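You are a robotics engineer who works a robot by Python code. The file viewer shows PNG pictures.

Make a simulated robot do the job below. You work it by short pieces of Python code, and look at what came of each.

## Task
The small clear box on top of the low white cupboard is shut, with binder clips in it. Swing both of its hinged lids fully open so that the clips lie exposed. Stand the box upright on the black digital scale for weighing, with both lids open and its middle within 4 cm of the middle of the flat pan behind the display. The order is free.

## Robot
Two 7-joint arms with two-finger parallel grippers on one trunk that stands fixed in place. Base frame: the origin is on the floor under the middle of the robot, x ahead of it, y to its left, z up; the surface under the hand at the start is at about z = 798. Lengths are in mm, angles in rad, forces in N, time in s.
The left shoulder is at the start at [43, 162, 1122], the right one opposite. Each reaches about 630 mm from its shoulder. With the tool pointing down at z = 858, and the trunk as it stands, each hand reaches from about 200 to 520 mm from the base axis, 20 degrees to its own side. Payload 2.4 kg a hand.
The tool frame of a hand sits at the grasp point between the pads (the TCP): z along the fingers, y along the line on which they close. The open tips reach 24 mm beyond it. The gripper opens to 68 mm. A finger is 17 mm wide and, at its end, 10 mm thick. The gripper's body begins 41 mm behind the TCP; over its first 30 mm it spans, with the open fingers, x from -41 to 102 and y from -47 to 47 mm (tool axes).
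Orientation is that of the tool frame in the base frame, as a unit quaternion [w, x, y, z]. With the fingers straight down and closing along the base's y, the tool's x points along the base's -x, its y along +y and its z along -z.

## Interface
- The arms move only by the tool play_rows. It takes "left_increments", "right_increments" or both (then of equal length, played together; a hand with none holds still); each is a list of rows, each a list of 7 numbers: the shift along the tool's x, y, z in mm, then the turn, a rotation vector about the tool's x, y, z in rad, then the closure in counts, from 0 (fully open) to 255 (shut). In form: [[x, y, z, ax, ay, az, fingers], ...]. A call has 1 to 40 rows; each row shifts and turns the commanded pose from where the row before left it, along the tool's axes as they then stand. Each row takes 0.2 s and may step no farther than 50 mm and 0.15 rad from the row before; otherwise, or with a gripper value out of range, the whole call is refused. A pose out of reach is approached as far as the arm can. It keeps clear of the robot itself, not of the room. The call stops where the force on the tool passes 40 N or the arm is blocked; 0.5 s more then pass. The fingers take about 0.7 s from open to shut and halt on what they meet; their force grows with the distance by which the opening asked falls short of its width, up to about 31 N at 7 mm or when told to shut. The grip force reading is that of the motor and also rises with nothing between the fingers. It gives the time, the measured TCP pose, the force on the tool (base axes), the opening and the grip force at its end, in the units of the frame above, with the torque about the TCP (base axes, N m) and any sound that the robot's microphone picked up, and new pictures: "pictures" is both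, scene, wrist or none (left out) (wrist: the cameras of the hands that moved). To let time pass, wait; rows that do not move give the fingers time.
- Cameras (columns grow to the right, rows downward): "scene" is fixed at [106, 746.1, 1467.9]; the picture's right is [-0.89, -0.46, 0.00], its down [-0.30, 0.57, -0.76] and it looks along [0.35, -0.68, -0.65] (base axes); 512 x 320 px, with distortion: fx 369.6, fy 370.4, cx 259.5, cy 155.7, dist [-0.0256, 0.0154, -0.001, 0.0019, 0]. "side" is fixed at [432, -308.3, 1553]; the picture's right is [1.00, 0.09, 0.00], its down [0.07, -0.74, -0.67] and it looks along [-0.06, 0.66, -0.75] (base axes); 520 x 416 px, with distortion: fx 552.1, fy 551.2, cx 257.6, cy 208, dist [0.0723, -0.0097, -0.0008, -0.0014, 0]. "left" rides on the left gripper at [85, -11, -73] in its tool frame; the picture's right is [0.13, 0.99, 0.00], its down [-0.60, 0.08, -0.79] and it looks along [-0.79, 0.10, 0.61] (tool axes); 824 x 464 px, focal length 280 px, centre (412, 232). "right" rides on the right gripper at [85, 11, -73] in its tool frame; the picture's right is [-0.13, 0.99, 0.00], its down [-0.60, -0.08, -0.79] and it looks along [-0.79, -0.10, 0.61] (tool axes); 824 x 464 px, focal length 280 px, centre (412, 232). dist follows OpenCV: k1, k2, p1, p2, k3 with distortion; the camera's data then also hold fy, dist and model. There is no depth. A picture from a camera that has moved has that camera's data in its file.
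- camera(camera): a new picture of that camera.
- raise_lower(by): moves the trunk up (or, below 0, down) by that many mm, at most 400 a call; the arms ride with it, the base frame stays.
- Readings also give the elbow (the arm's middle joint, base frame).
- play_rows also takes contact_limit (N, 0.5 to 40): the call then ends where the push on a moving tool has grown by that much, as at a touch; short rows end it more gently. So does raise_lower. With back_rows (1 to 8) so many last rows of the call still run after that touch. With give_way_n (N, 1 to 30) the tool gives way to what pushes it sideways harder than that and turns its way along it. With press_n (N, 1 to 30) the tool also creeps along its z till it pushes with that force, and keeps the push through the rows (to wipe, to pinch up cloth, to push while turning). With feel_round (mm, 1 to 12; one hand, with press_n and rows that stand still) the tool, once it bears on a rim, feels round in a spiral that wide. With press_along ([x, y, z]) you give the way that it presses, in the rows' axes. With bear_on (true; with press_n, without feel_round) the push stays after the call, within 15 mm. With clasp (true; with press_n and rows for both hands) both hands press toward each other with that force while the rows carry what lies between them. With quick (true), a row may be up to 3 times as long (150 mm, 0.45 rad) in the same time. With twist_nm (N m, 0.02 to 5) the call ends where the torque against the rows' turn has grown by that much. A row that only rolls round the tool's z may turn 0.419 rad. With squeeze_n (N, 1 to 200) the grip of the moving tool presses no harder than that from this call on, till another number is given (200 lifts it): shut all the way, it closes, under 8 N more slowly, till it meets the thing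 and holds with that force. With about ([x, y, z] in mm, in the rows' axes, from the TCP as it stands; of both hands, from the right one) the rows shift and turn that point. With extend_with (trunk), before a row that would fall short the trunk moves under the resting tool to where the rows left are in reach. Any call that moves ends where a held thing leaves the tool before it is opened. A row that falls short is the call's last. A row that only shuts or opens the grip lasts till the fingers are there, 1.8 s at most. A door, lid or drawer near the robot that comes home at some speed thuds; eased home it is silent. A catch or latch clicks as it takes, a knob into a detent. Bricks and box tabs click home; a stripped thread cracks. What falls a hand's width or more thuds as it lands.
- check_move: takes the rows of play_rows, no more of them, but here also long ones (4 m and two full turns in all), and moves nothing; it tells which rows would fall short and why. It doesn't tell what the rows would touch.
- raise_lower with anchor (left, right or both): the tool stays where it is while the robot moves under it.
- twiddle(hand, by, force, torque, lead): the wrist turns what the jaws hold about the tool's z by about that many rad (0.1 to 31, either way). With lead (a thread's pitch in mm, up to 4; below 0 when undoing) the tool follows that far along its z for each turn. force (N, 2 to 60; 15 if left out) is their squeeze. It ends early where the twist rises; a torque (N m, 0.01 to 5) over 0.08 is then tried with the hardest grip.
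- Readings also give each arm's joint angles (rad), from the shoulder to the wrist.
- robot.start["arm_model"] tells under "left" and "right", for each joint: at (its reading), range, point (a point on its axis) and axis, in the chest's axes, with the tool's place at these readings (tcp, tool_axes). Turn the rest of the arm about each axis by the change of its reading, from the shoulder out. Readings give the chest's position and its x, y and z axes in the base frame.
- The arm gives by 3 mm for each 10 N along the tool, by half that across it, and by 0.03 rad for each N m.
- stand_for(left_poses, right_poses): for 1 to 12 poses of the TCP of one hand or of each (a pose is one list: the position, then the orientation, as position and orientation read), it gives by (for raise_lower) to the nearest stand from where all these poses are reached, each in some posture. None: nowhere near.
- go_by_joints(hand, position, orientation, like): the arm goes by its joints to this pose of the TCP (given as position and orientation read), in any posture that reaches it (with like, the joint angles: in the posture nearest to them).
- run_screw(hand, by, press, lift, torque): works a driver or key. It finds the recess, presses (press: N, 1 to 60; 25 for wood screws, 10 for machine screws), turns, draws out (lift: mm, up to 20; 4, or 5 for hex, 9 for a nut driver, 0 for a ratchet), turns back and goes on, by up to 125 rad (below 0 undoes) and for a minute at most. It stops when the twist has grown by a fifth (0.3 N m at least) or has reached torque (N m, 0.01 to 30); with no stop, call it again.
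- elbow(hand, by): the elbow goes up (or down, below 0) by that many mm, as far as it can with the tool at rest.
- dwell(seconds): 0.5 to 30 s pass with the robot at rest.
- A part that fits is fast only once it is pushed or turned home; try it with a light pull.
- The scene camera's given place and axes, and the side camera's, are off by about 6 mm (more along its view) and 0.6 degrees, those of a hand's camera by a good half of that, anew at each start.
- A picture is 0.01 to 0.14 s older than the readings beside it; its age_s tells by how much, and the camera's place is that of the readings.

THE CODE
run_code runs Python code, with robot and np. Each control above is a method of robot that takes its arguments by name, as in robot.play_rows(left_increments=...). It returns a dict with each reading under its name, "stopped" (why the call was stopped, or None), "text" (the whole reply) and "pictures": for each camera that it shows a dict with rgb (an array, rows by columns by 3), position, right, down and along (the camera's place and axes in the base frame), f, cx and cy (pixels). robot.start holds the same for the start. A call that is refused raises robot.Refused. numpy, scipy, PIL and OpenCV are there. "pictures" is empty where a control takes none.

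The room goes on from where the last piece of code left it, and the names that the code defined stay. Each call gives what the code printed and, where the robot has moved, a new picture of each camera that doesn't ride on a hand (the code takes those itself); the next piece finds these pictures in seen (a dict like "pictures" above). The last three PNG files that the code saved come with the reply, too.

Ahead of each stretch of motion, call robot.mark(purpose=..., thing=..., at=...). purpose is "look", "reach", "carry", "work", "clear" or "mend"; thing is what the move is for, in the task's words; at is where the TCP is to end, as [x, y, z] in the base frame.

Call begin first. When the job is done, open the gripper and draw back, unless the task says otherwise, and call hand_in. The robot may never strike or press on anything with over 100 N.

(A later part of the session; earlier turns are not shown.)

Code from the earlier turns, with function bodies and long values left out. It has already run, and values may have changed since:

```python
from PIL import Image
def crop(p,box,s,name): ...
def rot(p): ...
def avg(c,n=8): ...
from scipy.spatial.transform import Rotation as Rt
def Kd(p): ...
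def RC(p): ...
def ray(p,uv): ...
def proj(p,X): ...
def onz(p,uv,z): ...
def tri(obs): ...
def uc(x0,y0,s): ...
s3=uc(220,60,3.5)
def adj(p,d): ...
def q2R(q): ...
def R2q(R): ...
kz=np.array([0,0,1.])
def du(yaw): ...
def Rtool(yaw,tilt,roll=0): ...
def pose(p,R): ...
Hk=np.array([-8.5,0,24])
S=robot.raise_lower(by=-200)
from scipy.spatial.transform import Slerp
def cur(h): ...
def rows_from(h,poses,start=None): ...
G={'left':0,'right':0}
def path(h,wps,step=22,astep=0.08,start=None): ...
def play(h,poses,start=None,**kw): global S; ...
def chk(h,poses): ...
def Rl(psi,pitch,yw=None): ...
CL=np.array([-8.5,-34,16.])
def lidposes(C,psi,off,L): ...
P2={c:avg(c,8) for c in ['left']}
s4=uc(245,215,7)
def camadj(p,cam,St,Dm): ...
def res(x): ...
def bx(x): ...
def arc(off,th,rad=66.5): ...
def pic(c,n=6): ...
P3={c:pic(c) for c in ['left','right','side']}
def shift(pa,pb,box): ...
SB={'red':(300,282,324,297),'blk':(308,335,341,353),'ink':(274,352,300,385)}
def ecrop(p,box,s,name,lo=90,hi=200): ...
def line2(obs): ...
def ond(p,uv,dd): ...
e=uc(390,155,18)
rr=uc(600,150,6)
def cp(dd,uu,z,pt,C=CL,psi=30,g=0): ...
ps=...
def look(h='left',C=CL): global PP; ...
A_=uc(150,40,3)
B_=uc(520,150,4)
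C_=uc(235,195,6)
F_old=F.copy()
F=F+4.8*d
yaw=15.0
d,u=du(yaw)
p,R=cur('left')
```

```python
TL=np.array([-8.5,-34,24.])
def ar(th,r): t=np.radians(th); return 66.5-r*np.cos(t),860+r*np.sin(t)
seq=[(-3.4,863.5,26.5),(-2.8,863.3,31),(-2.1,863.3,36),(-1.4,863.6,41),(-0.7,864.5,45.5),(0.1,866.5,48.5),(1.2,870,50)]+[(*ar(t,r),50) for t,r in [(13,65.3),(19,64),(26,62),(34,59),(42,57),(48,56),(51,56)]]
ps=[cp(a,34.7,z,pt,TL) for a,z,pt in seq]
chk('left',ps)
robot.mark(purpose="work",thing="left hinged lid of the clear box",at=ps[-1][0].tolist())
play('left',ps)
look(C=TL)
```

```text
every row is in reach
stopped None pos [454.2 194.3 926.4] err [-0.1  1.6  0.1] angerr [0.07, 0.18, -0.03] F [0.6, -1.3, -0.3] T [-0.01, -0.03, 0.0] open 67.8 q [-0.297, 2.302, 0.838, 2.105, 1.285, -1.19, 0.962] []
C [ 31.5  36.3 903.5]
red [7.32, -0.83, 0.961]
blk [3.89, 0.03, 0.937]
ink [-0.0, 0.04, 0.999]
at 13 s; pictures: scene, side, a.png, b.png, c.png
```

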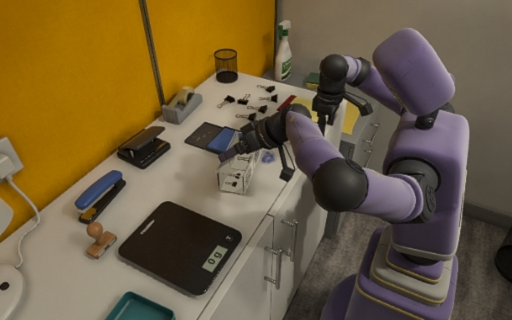

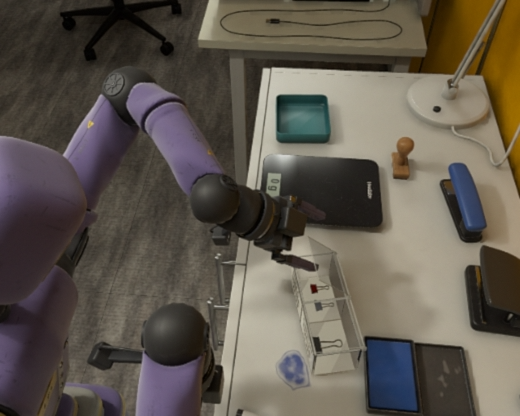

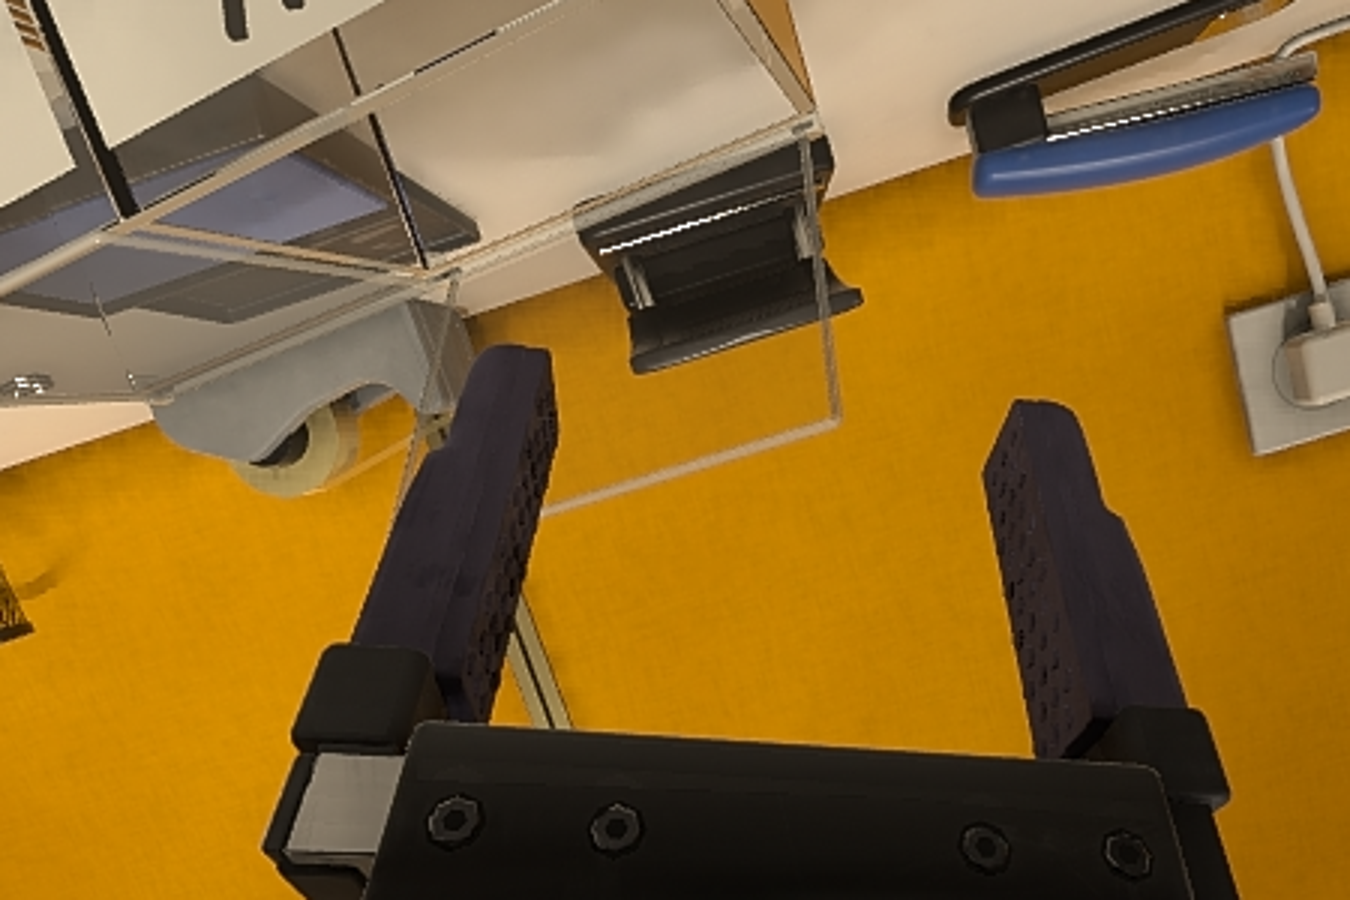

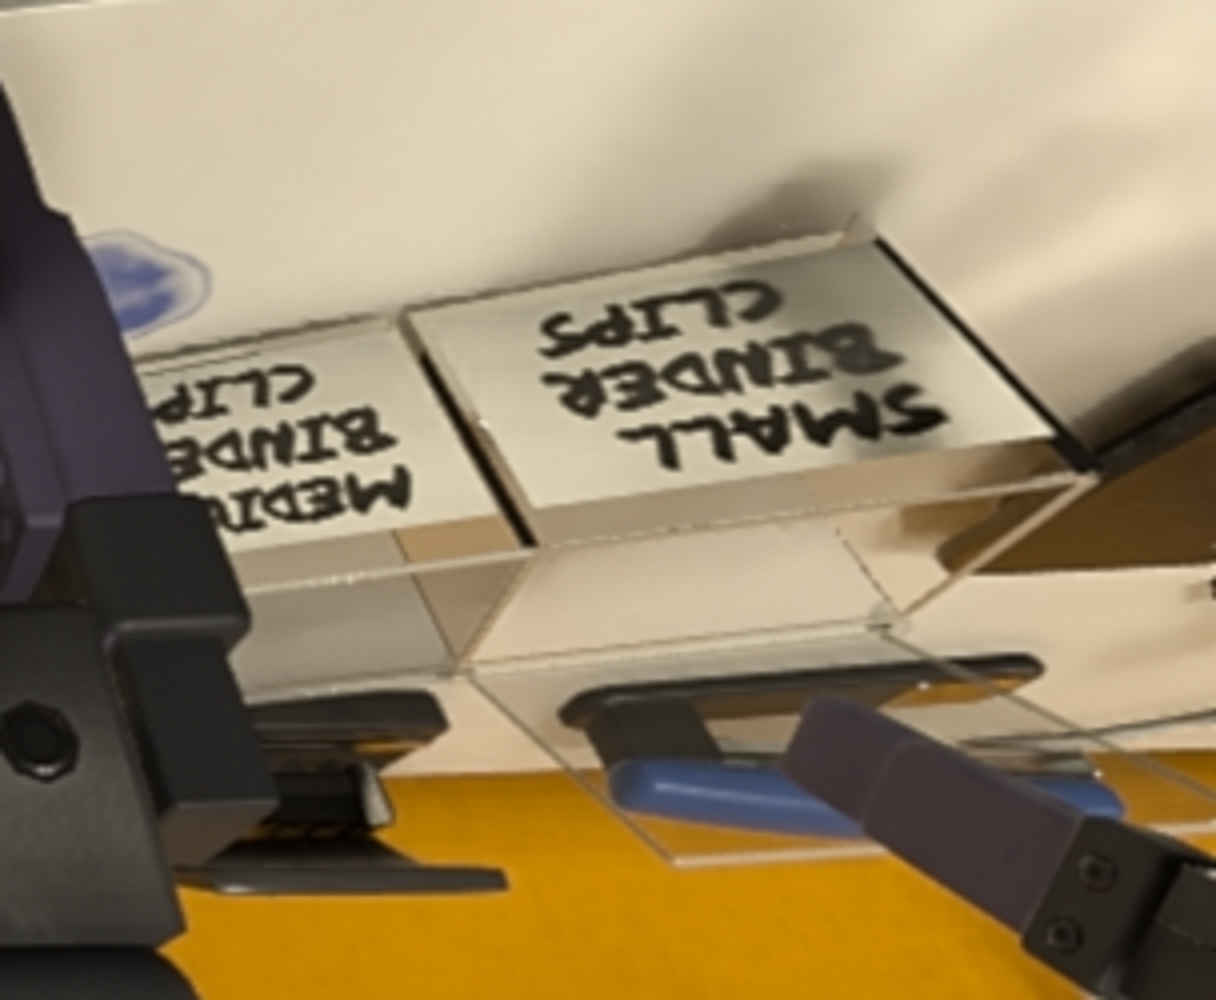

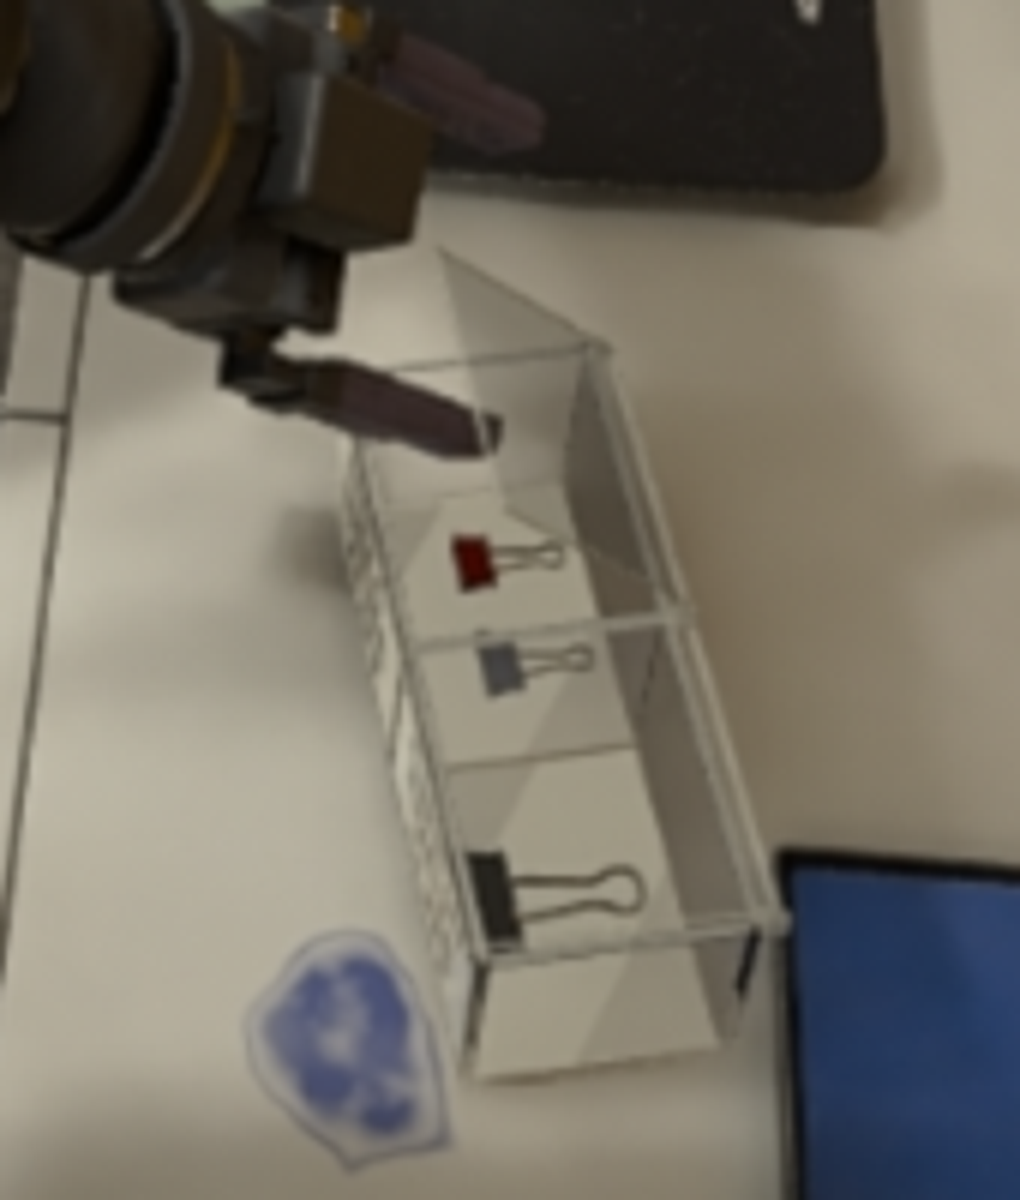

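```python
F=F+3.6*d; yaw=13.5; d,u=du(yaw)
p,R=cur('left'); print(bx(p+R@TL))
ps=[cp(ar(t,r)[0],37,ar(t,r)[1],50,TL,psi=28.5) for t,r in [(51,58.5),(57,58),(65,58),(73,58),(81,58),(88,58),(94,58),(98,58),(100,58)]]
robot.mark(purpose="work",thing="left hinged lid of the clear box",at=ps[-1][0].tolist())
play('left',ps)
look(C=TL)
```

```text
[ 27.   37.  903.5]
stopped None pos [504.3 205.6 939.6] err [ 1.8 -0.9  0.3] angerr [-0.23, -0.28, 0.02] F [0.0, 0.5, -0.4] T [0.02, -0.01, 0.0] open 67.8 q [-0.387, 2.365, 0.846, 1.834, 1.335, -1.07, 0.796] []
C [ 78.2  35.6 917.7]
red [3.87, -0.56, 0.98]
blk [1.26, 0.25, 0.96]
ink [0.02, 0.05, 1.0]
at 15 s; pictures: scene, side, a.png, b.png, c.png
```

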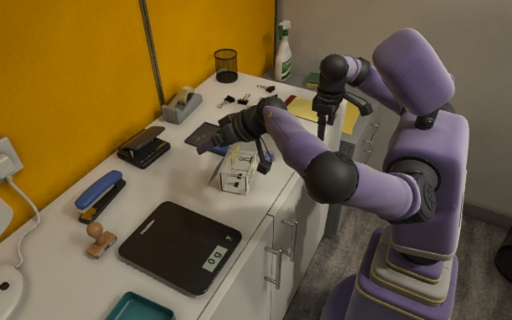

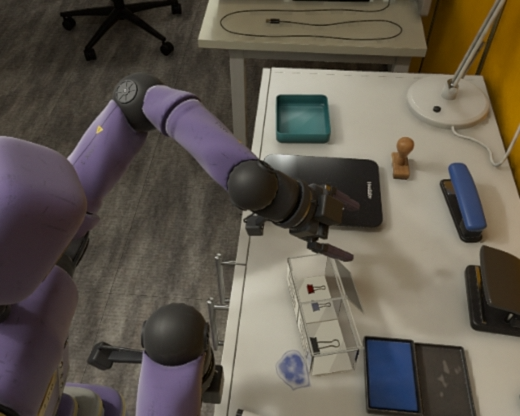

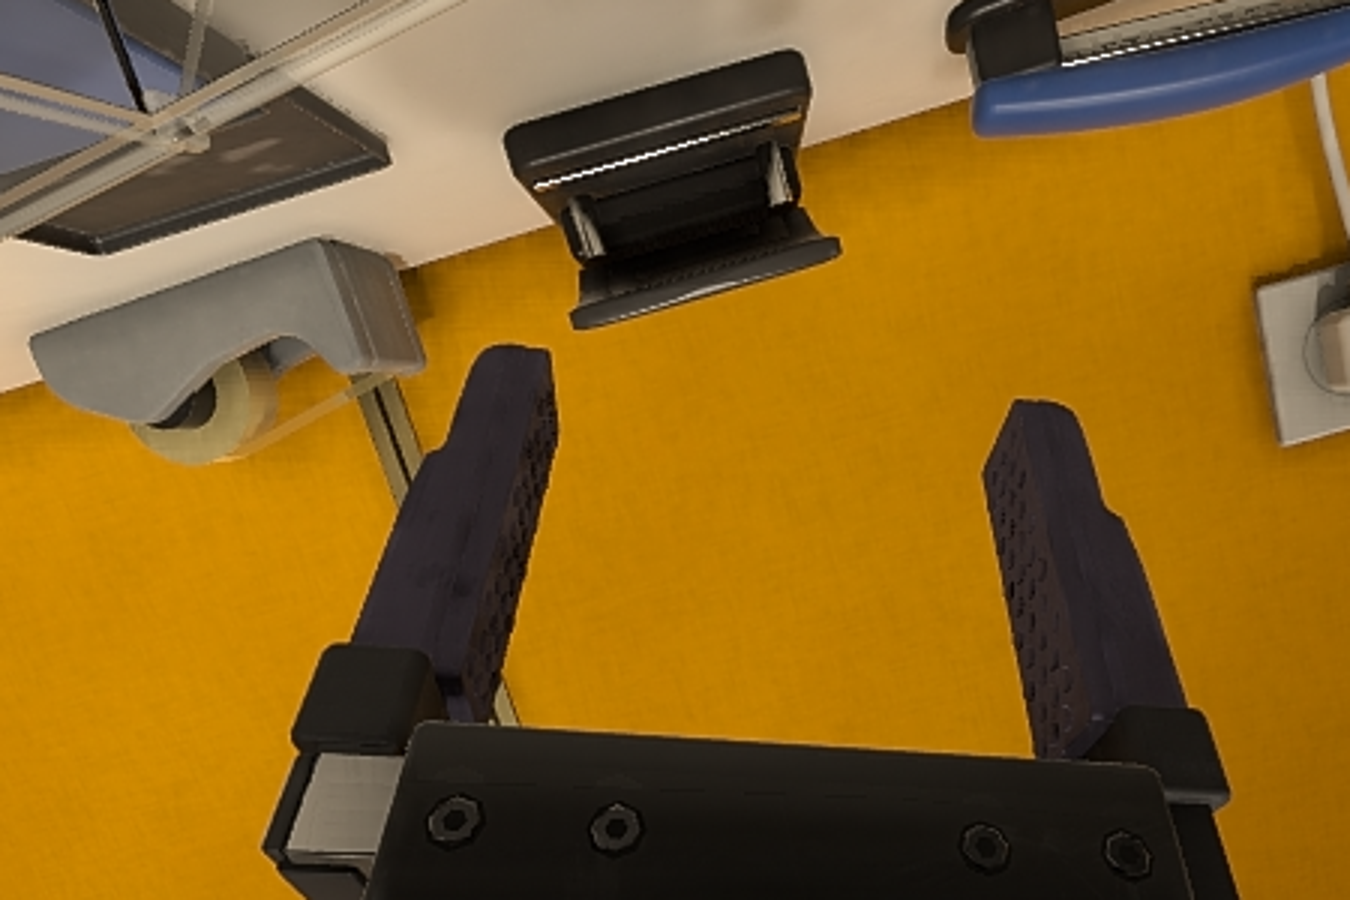

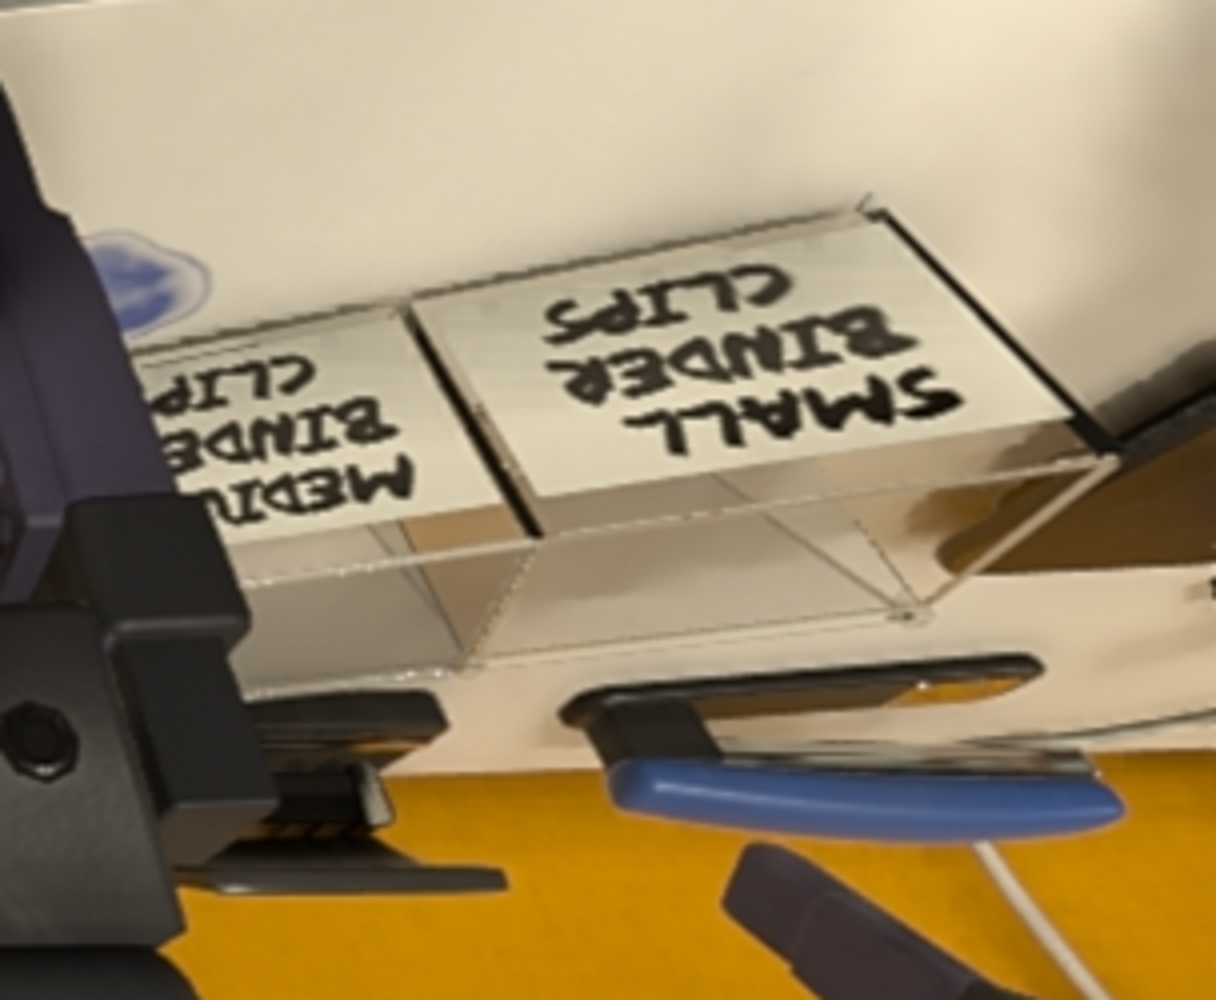

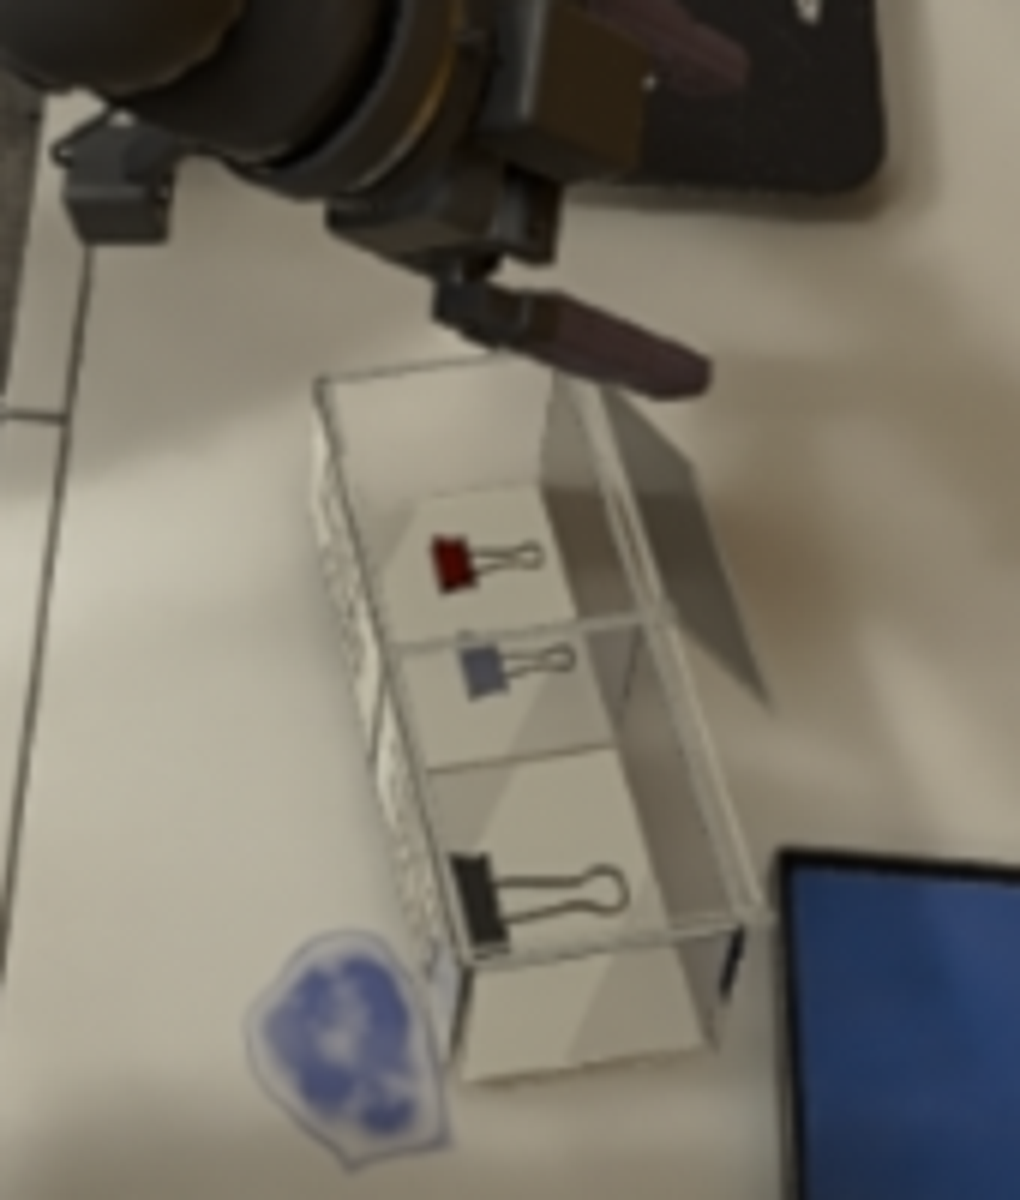

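```python
PP['scene']=pic('scene',10); P4=dict(PP)
d0,u0=du(17); F=F_old+3.8*d0; yaw=14.5; d,u=du(yaw)
for uv in (C_(770,712),C_(693,465)):
    for z in (798,801,804,808,812):
        b=bx(onz(PP['side'],uv,z)); print(b,round(np.hypot(b[0]-66.5,b[2]-860),1))
print('pad',[ (onz(PP['side'],s3(*q),810),bx(onz(PP['side'],s3(*q),810))) for q in [(503,968),(515,1232)]])
crop(PP['scene'],(190,130,290,210),12,'a.png')
Image.fromarray(PP['left']['rgb']).resize((1648,928),Image.BICUBIC).save('b.png')
```

```text
[104.2   4.3 798. ] 72.6
[103.3   2.6 801. ] 69.5
[102.3   0.9 804. ] 66.5
[101.1  -1.3 808. ] 62.5
[ 99.9  -3.5 812. ] 58.5
[105.8  82.2 798. ] 73.4
[104.9  80.3 801. ] 70.4
[104.   78.3 804. ] 67.4
[102.8  75.7 808. ] 63.4
[101.5  73.1 812. ] 59.4
pad [(array([549.5, 105.6, 810. ]), array([ 89.8, -39.6, 810. ])), (array([549.3,  -5.9, 810. ]), array([  61.7, -147.5,  810. ]))]
at 15 s; pictures: a.png, b.png
```

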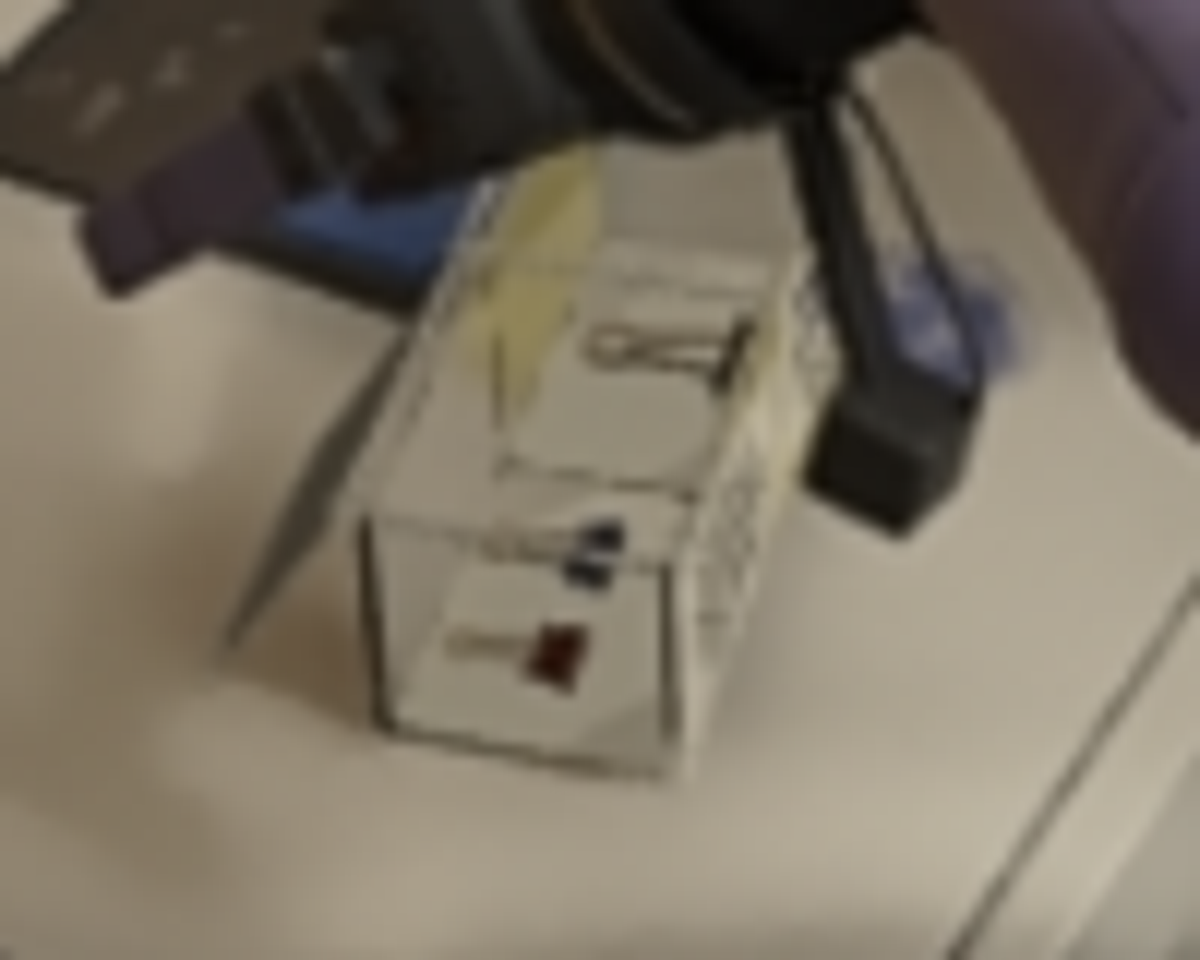

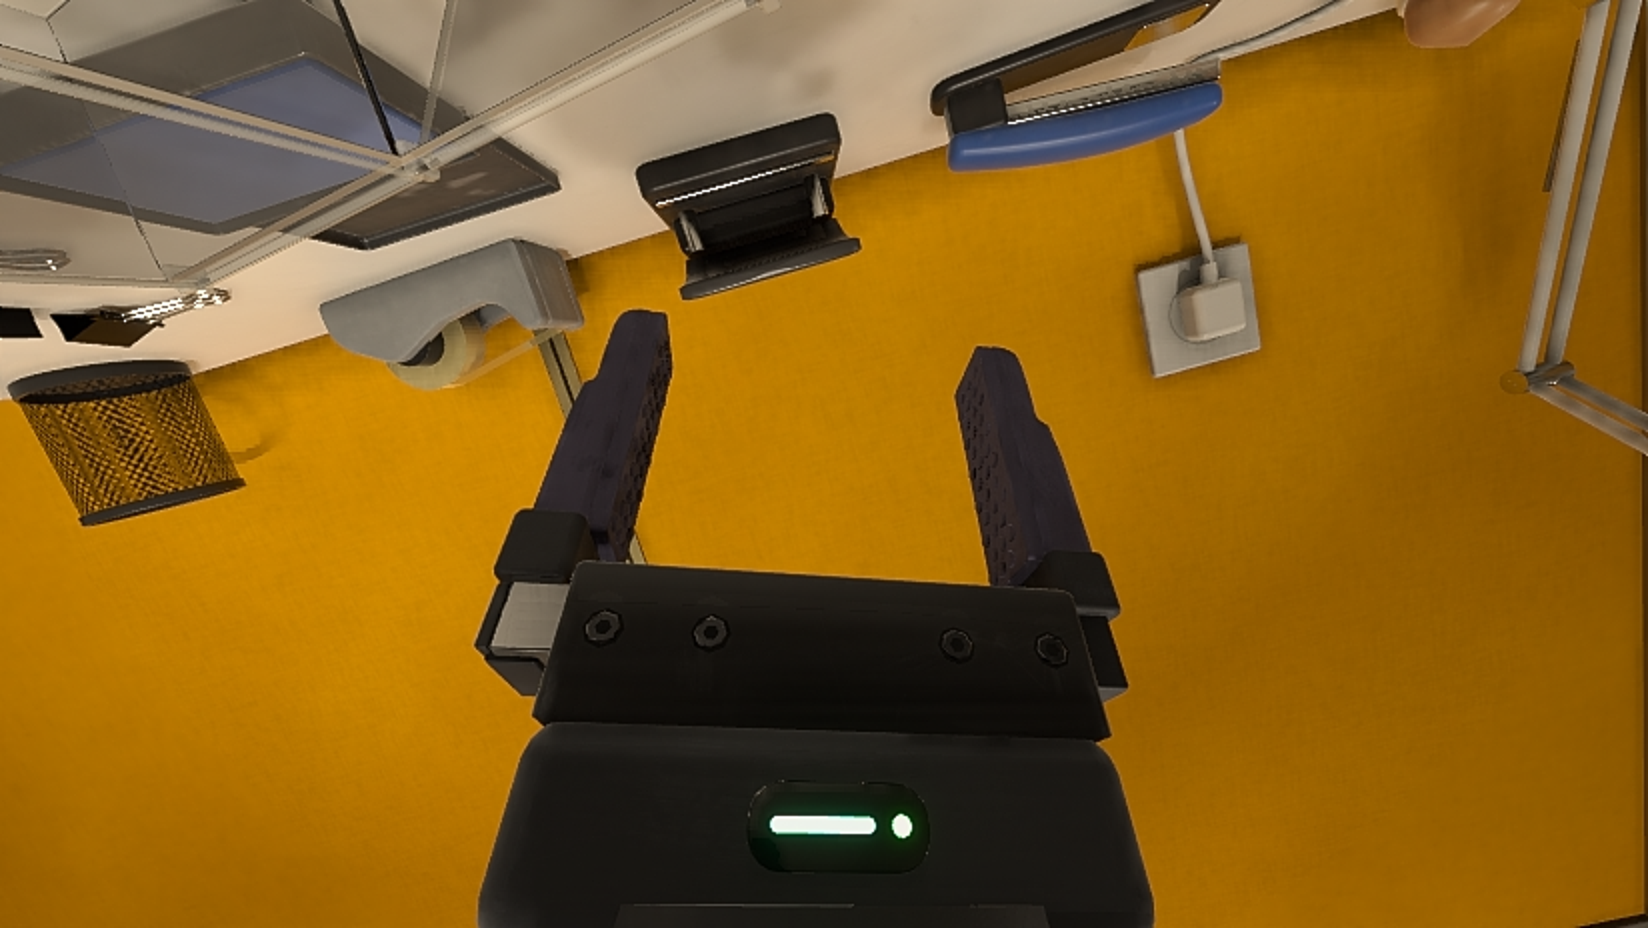

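```python
def B(dd,uu,z): return F+dd*d+uu*u+(z-F[2])*kz
Rg=Rtool(yaw,38); pg=B(34,81.5,850)
Rp=Rtool(1,38); pp_=np.array([494,400,868.])+81.5*du(1)[1]
chk('left',[(pg,Rg,142),(pg+50*kz,Rg,255),(pp_+[30,0,30],Rp,255),(pp_+[35,0,8],Rp,255),(pp_,Rp,255),(pp_+[-30,0,50],Rp,200),(np.array([461,365,872.])-Rtool(1,47)@Hk,Rtool(1,47),255),(np.array([540,365,935.])-Rtool(1,47)@Hk,Rtool(1,47),255)])
print('tray',onz(PP['side'],s3(205,255),825),onz(PP['side'],s3(380,255),825),'stamp',onz(PP['side'],s3(608,415),800))
robot.mark(purpose="reach",thing="clear box",at=pg.tolist())
Rm=Slerp([0,1],Rt.from_matrix([cur('left')[1],Rg]))(0.85).as_matrix()
play('left',path('left',[(B(39,80.5,895),Rm,142),(pg,Rg,142)],step=10,astep=0.07))
look(C=np.zeros(3))
```

```text
left hand would fall short: row 3, 4 (row 3: the arm is stretched; short by 18.0 mm and 0.017 rad; another posture of the arm reaches the last pose; with extend_with the robot looks for a place from which the rows are in reach)
tray [395.4 535.2 825. ] [494.6 543.3 825. ] stamp [620.1 450.4 800. ]
stopped None pos [464.9 207.9 849.3] err [-0.2 -1.  -0.7] angerr [0.17, 0.13, -0.21] F [0.7, 0.1, -0.5] T [0.0, 0.02, -0.02] open 30.1 q [-0.504, 2.26, 0.808, 2.021, 1.309, -1.105, 1.391] []
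C [ 33.6  80.6 849.3]
red [3.75, -0.59, 0.978]
blk [1.21, 0.27, 0.961]
ink [0.01, 0.04, 0.999]
at 18 s; pictures: scene, side, a.png, b.png, c.png
```

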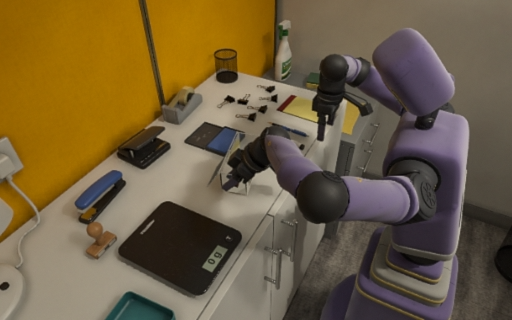

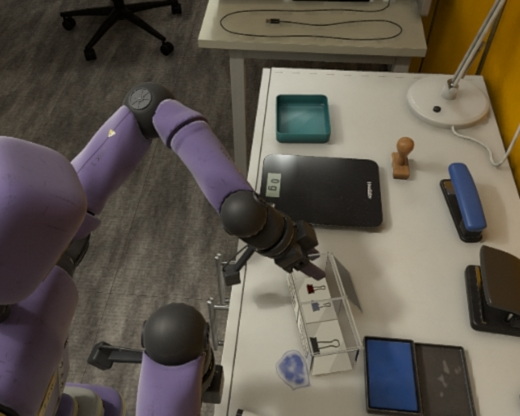

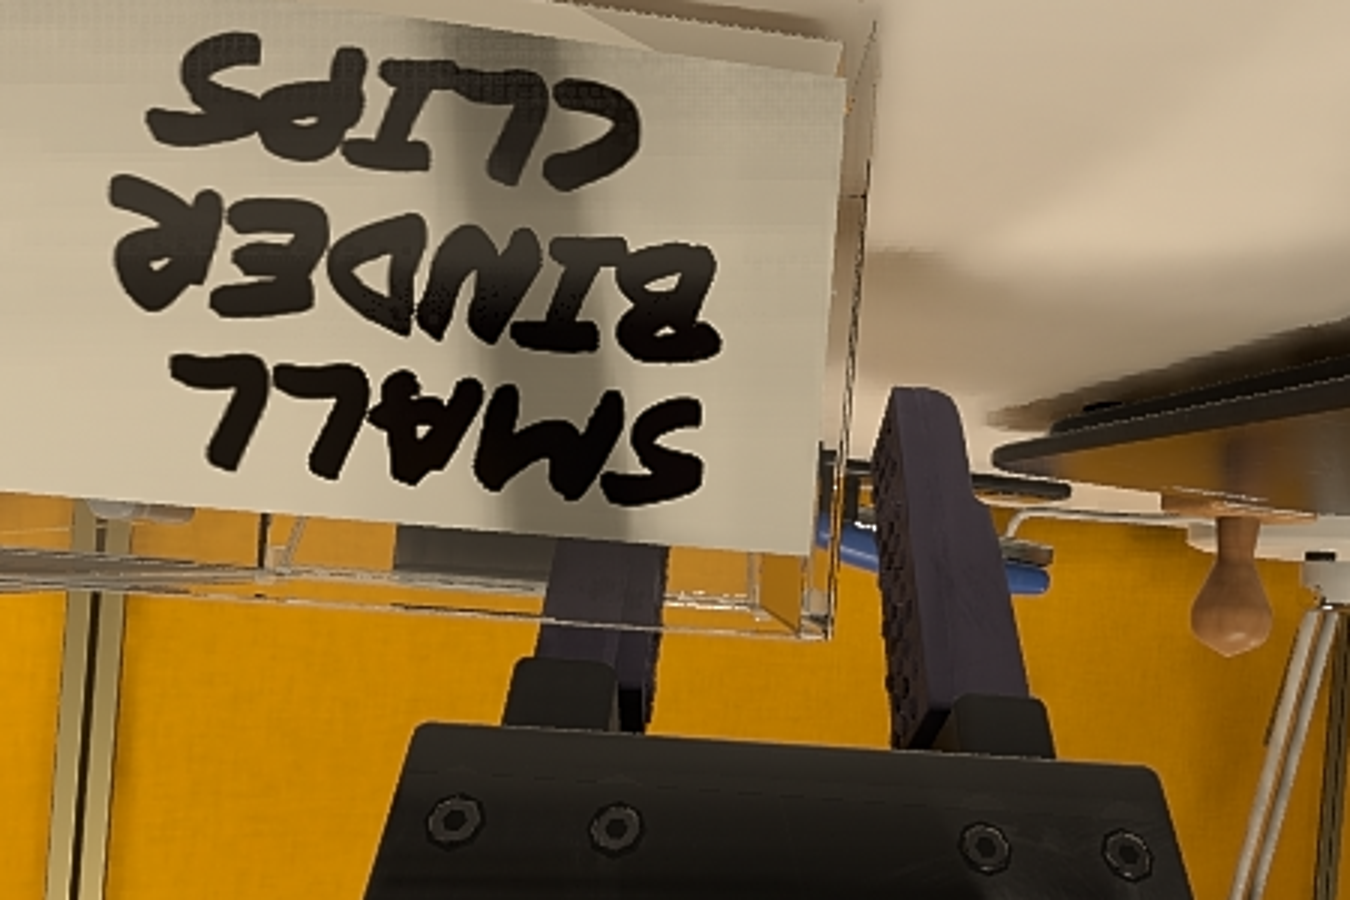

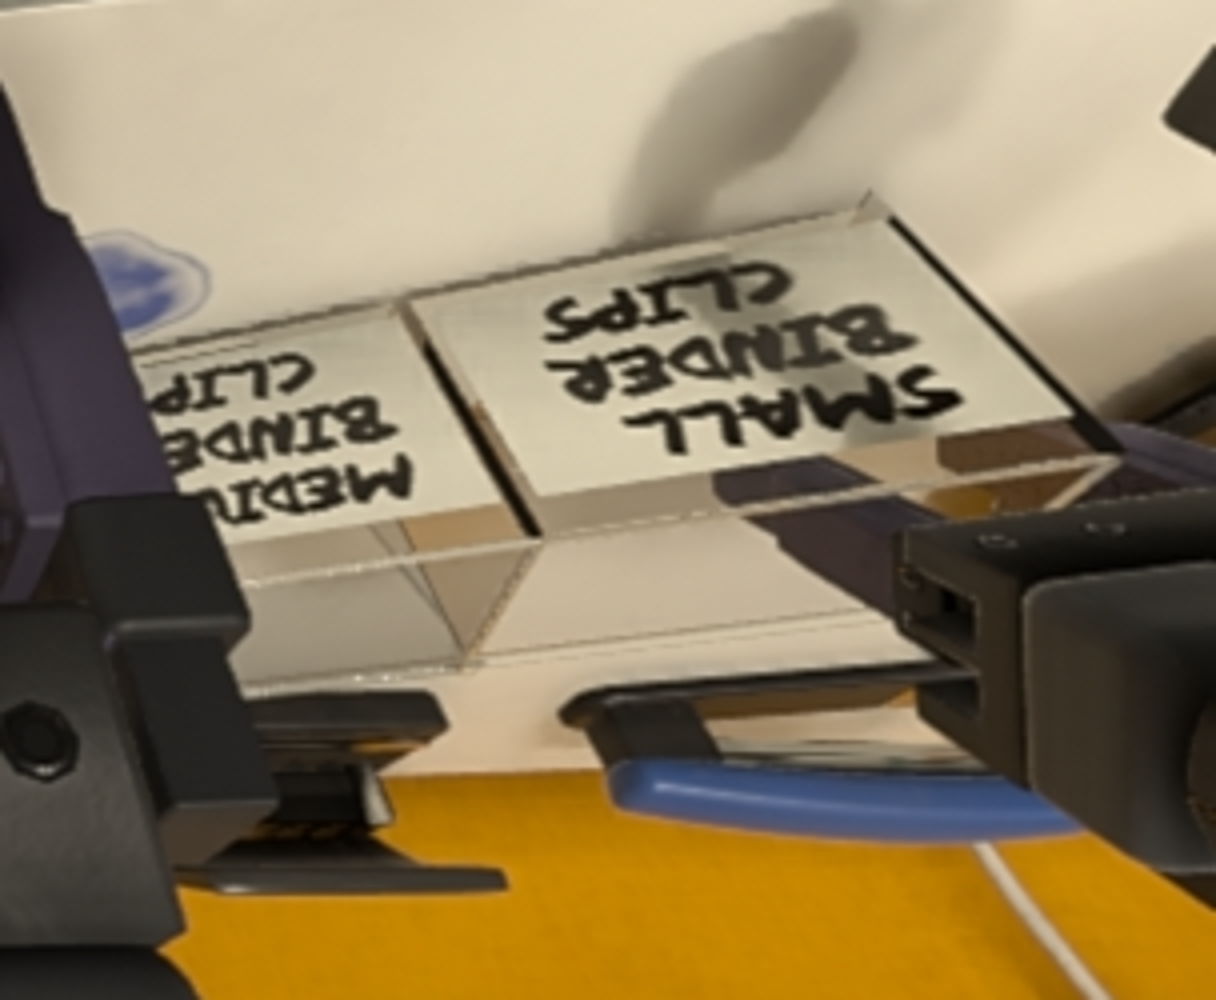

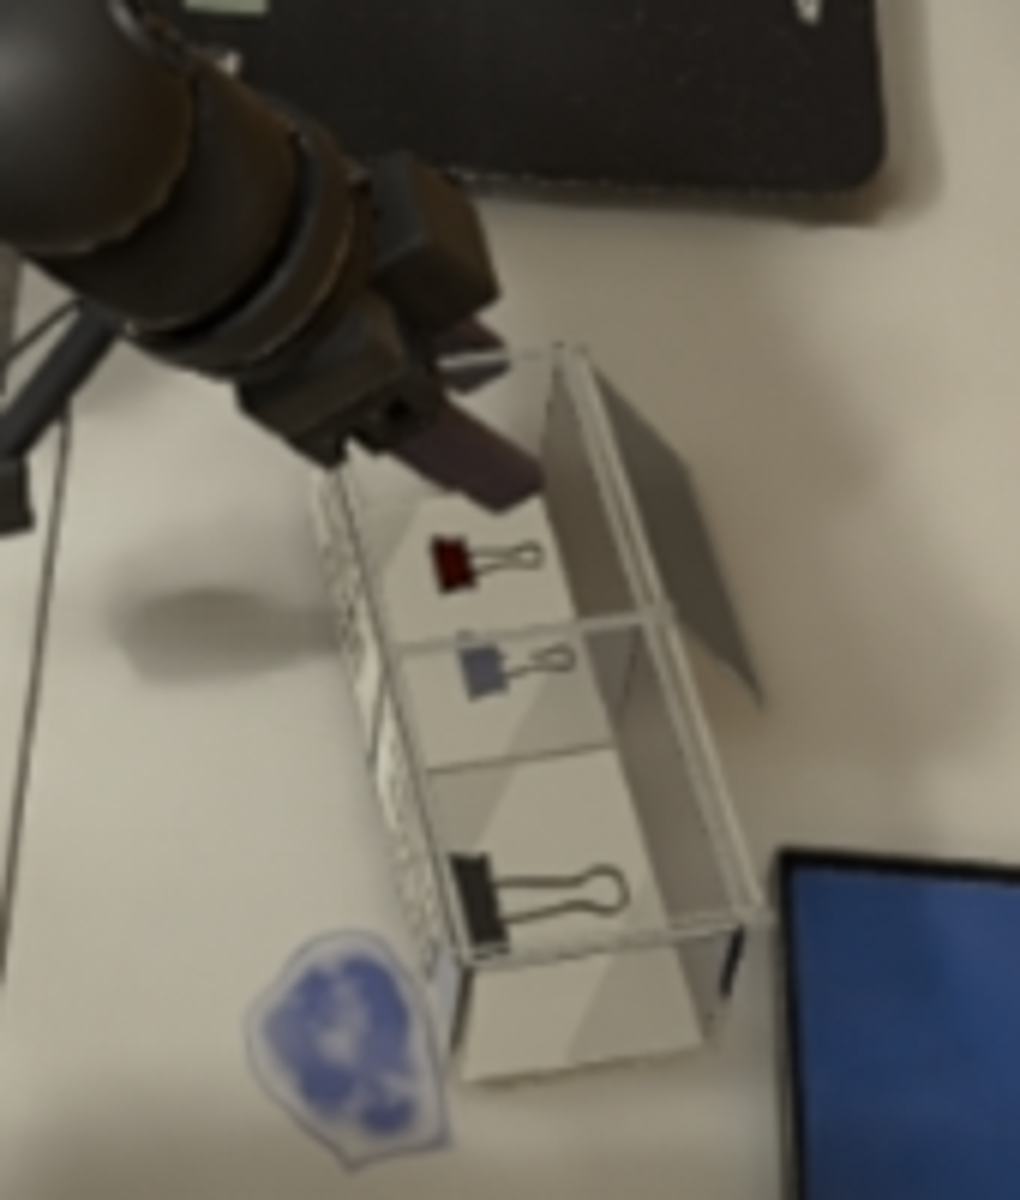

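```python
print('wall',ond(PP['left'],A_(800,636),0),ond(PP['left'],A_(832,639),0),ond(PP['left'],A_(876,20),0),ond(PP['left'],A_(812,556),0),ond(PP['left'],A_(843,78),0))
PG=dict(PP); SG=S
for yw,cx_,cy_,pt in [(1,488,397,38),(5,488,397,38),(8,488,397,38),(5,488,397,43),(8,488,397,43),(12,488,397,38)]:
    d1,u1=du(yw); Rp=Rtool(yw,38); pp_=np.array([cx_,cy_,868.])+81.5*u1+2*d1
    print(yw,pt,end=' '); chk('left',[(pg+50*kz,Rg,255),(pp_+40*d1+25*kz-20*u1,Rtool(yw,pt),255),(pp_+40*d1+10*kz,Rtool(yw,pt),255),(pp_,Rp,255)])
```

```text
wall [ -0.   80.3 859.5] [  0.   83.4 859.6] [  0.   82.9 800.7] [  0.   80.8 851.9] [  0.   80.2 806.6]
1 38 left hand would fall short: row 2, 3 (row 2: the arm is stretched; short by 4.0 mm and 0.0 rad; another posture of the arm reaches the last pose; with extend_with the robot looks for a place from which the rows are in reach)
5 38 left hand would fall short: row 3, 4 (row 3: the arm is stretched; short by 13.0 mm and 0.0 rad; another posture of the arm reaches the last pose; with extend_with the robot looks for a place from which the rows are in reach)
8 38 every row is in reach
5 43 every row is in reach
8 43 every row is in reach
12 38 every row is in reach
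at 18 s; pictures: scene, side
```

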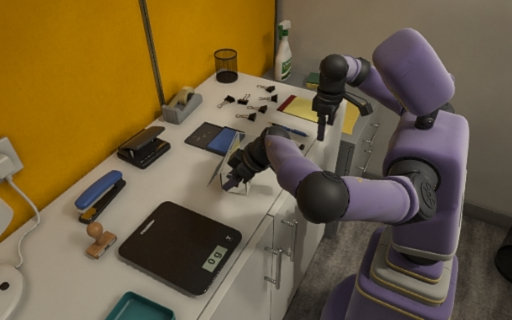

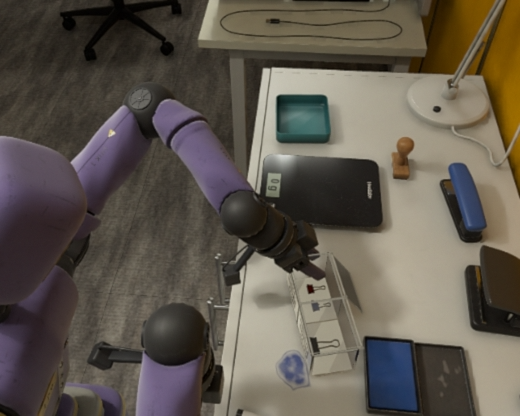

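```python
robot.mark(purpose="reach",thing="clear box",at=pg.tolist())
S=robot.play_rows(left_increments=[[0,0.5,0,0,0,0,185],[0,0.5,0,0,0,0,220],[0,0,0,0,0,0,255]]); G['left']=255
print(S['stopped'],S['left_opening'],S['left_grasp_force'],S['left_ft_force'],S['left_position'])
assert S['left_grasp_force']>8 and S['stopped'] is None
PG2=pic('left'); SG2=S
p,R=cur('left')
tgt=np.array([478,440,895.])
robot.mark(purpose="carry",thing="clear box",at=tgt.tolist())
play('left',path('left',[(p+[0,3,28],R,255),(p+[2,45,48],Rtool(13.5,38),255),(tgt,Rtool(8,38),255)],step=13))
PP={c:pic(c) for c in ['left','right','side','scene']}
Image.fromarray(np.vstack([PG2['rgb'],PP['left']['rgb']])).save('a.png')
crop(PP['scene'],(105,150,275,310),7,'b.png')
crop(PP['side'],(235,90,415,260),6,'c.png')
```

```text
None 2.8 31.2 [0.3, -0.3, -0.3] [463.5, 210.9, 850.7]
stopped None pos [478.4 438.4 894.2] err [ 0.4 -1.6 -0.8] angerr [0.3, -0.27, -0.01] F [0.9, 0.1, -1.0] T [0.14, 0.03, 0.0] open 2.8 q [-0.431, 1.929, 0.784, 1.236, 1.758, -1.059, 0.07] []
at 24 s; pictures: scene, side, a.png, b.png, c.png
```

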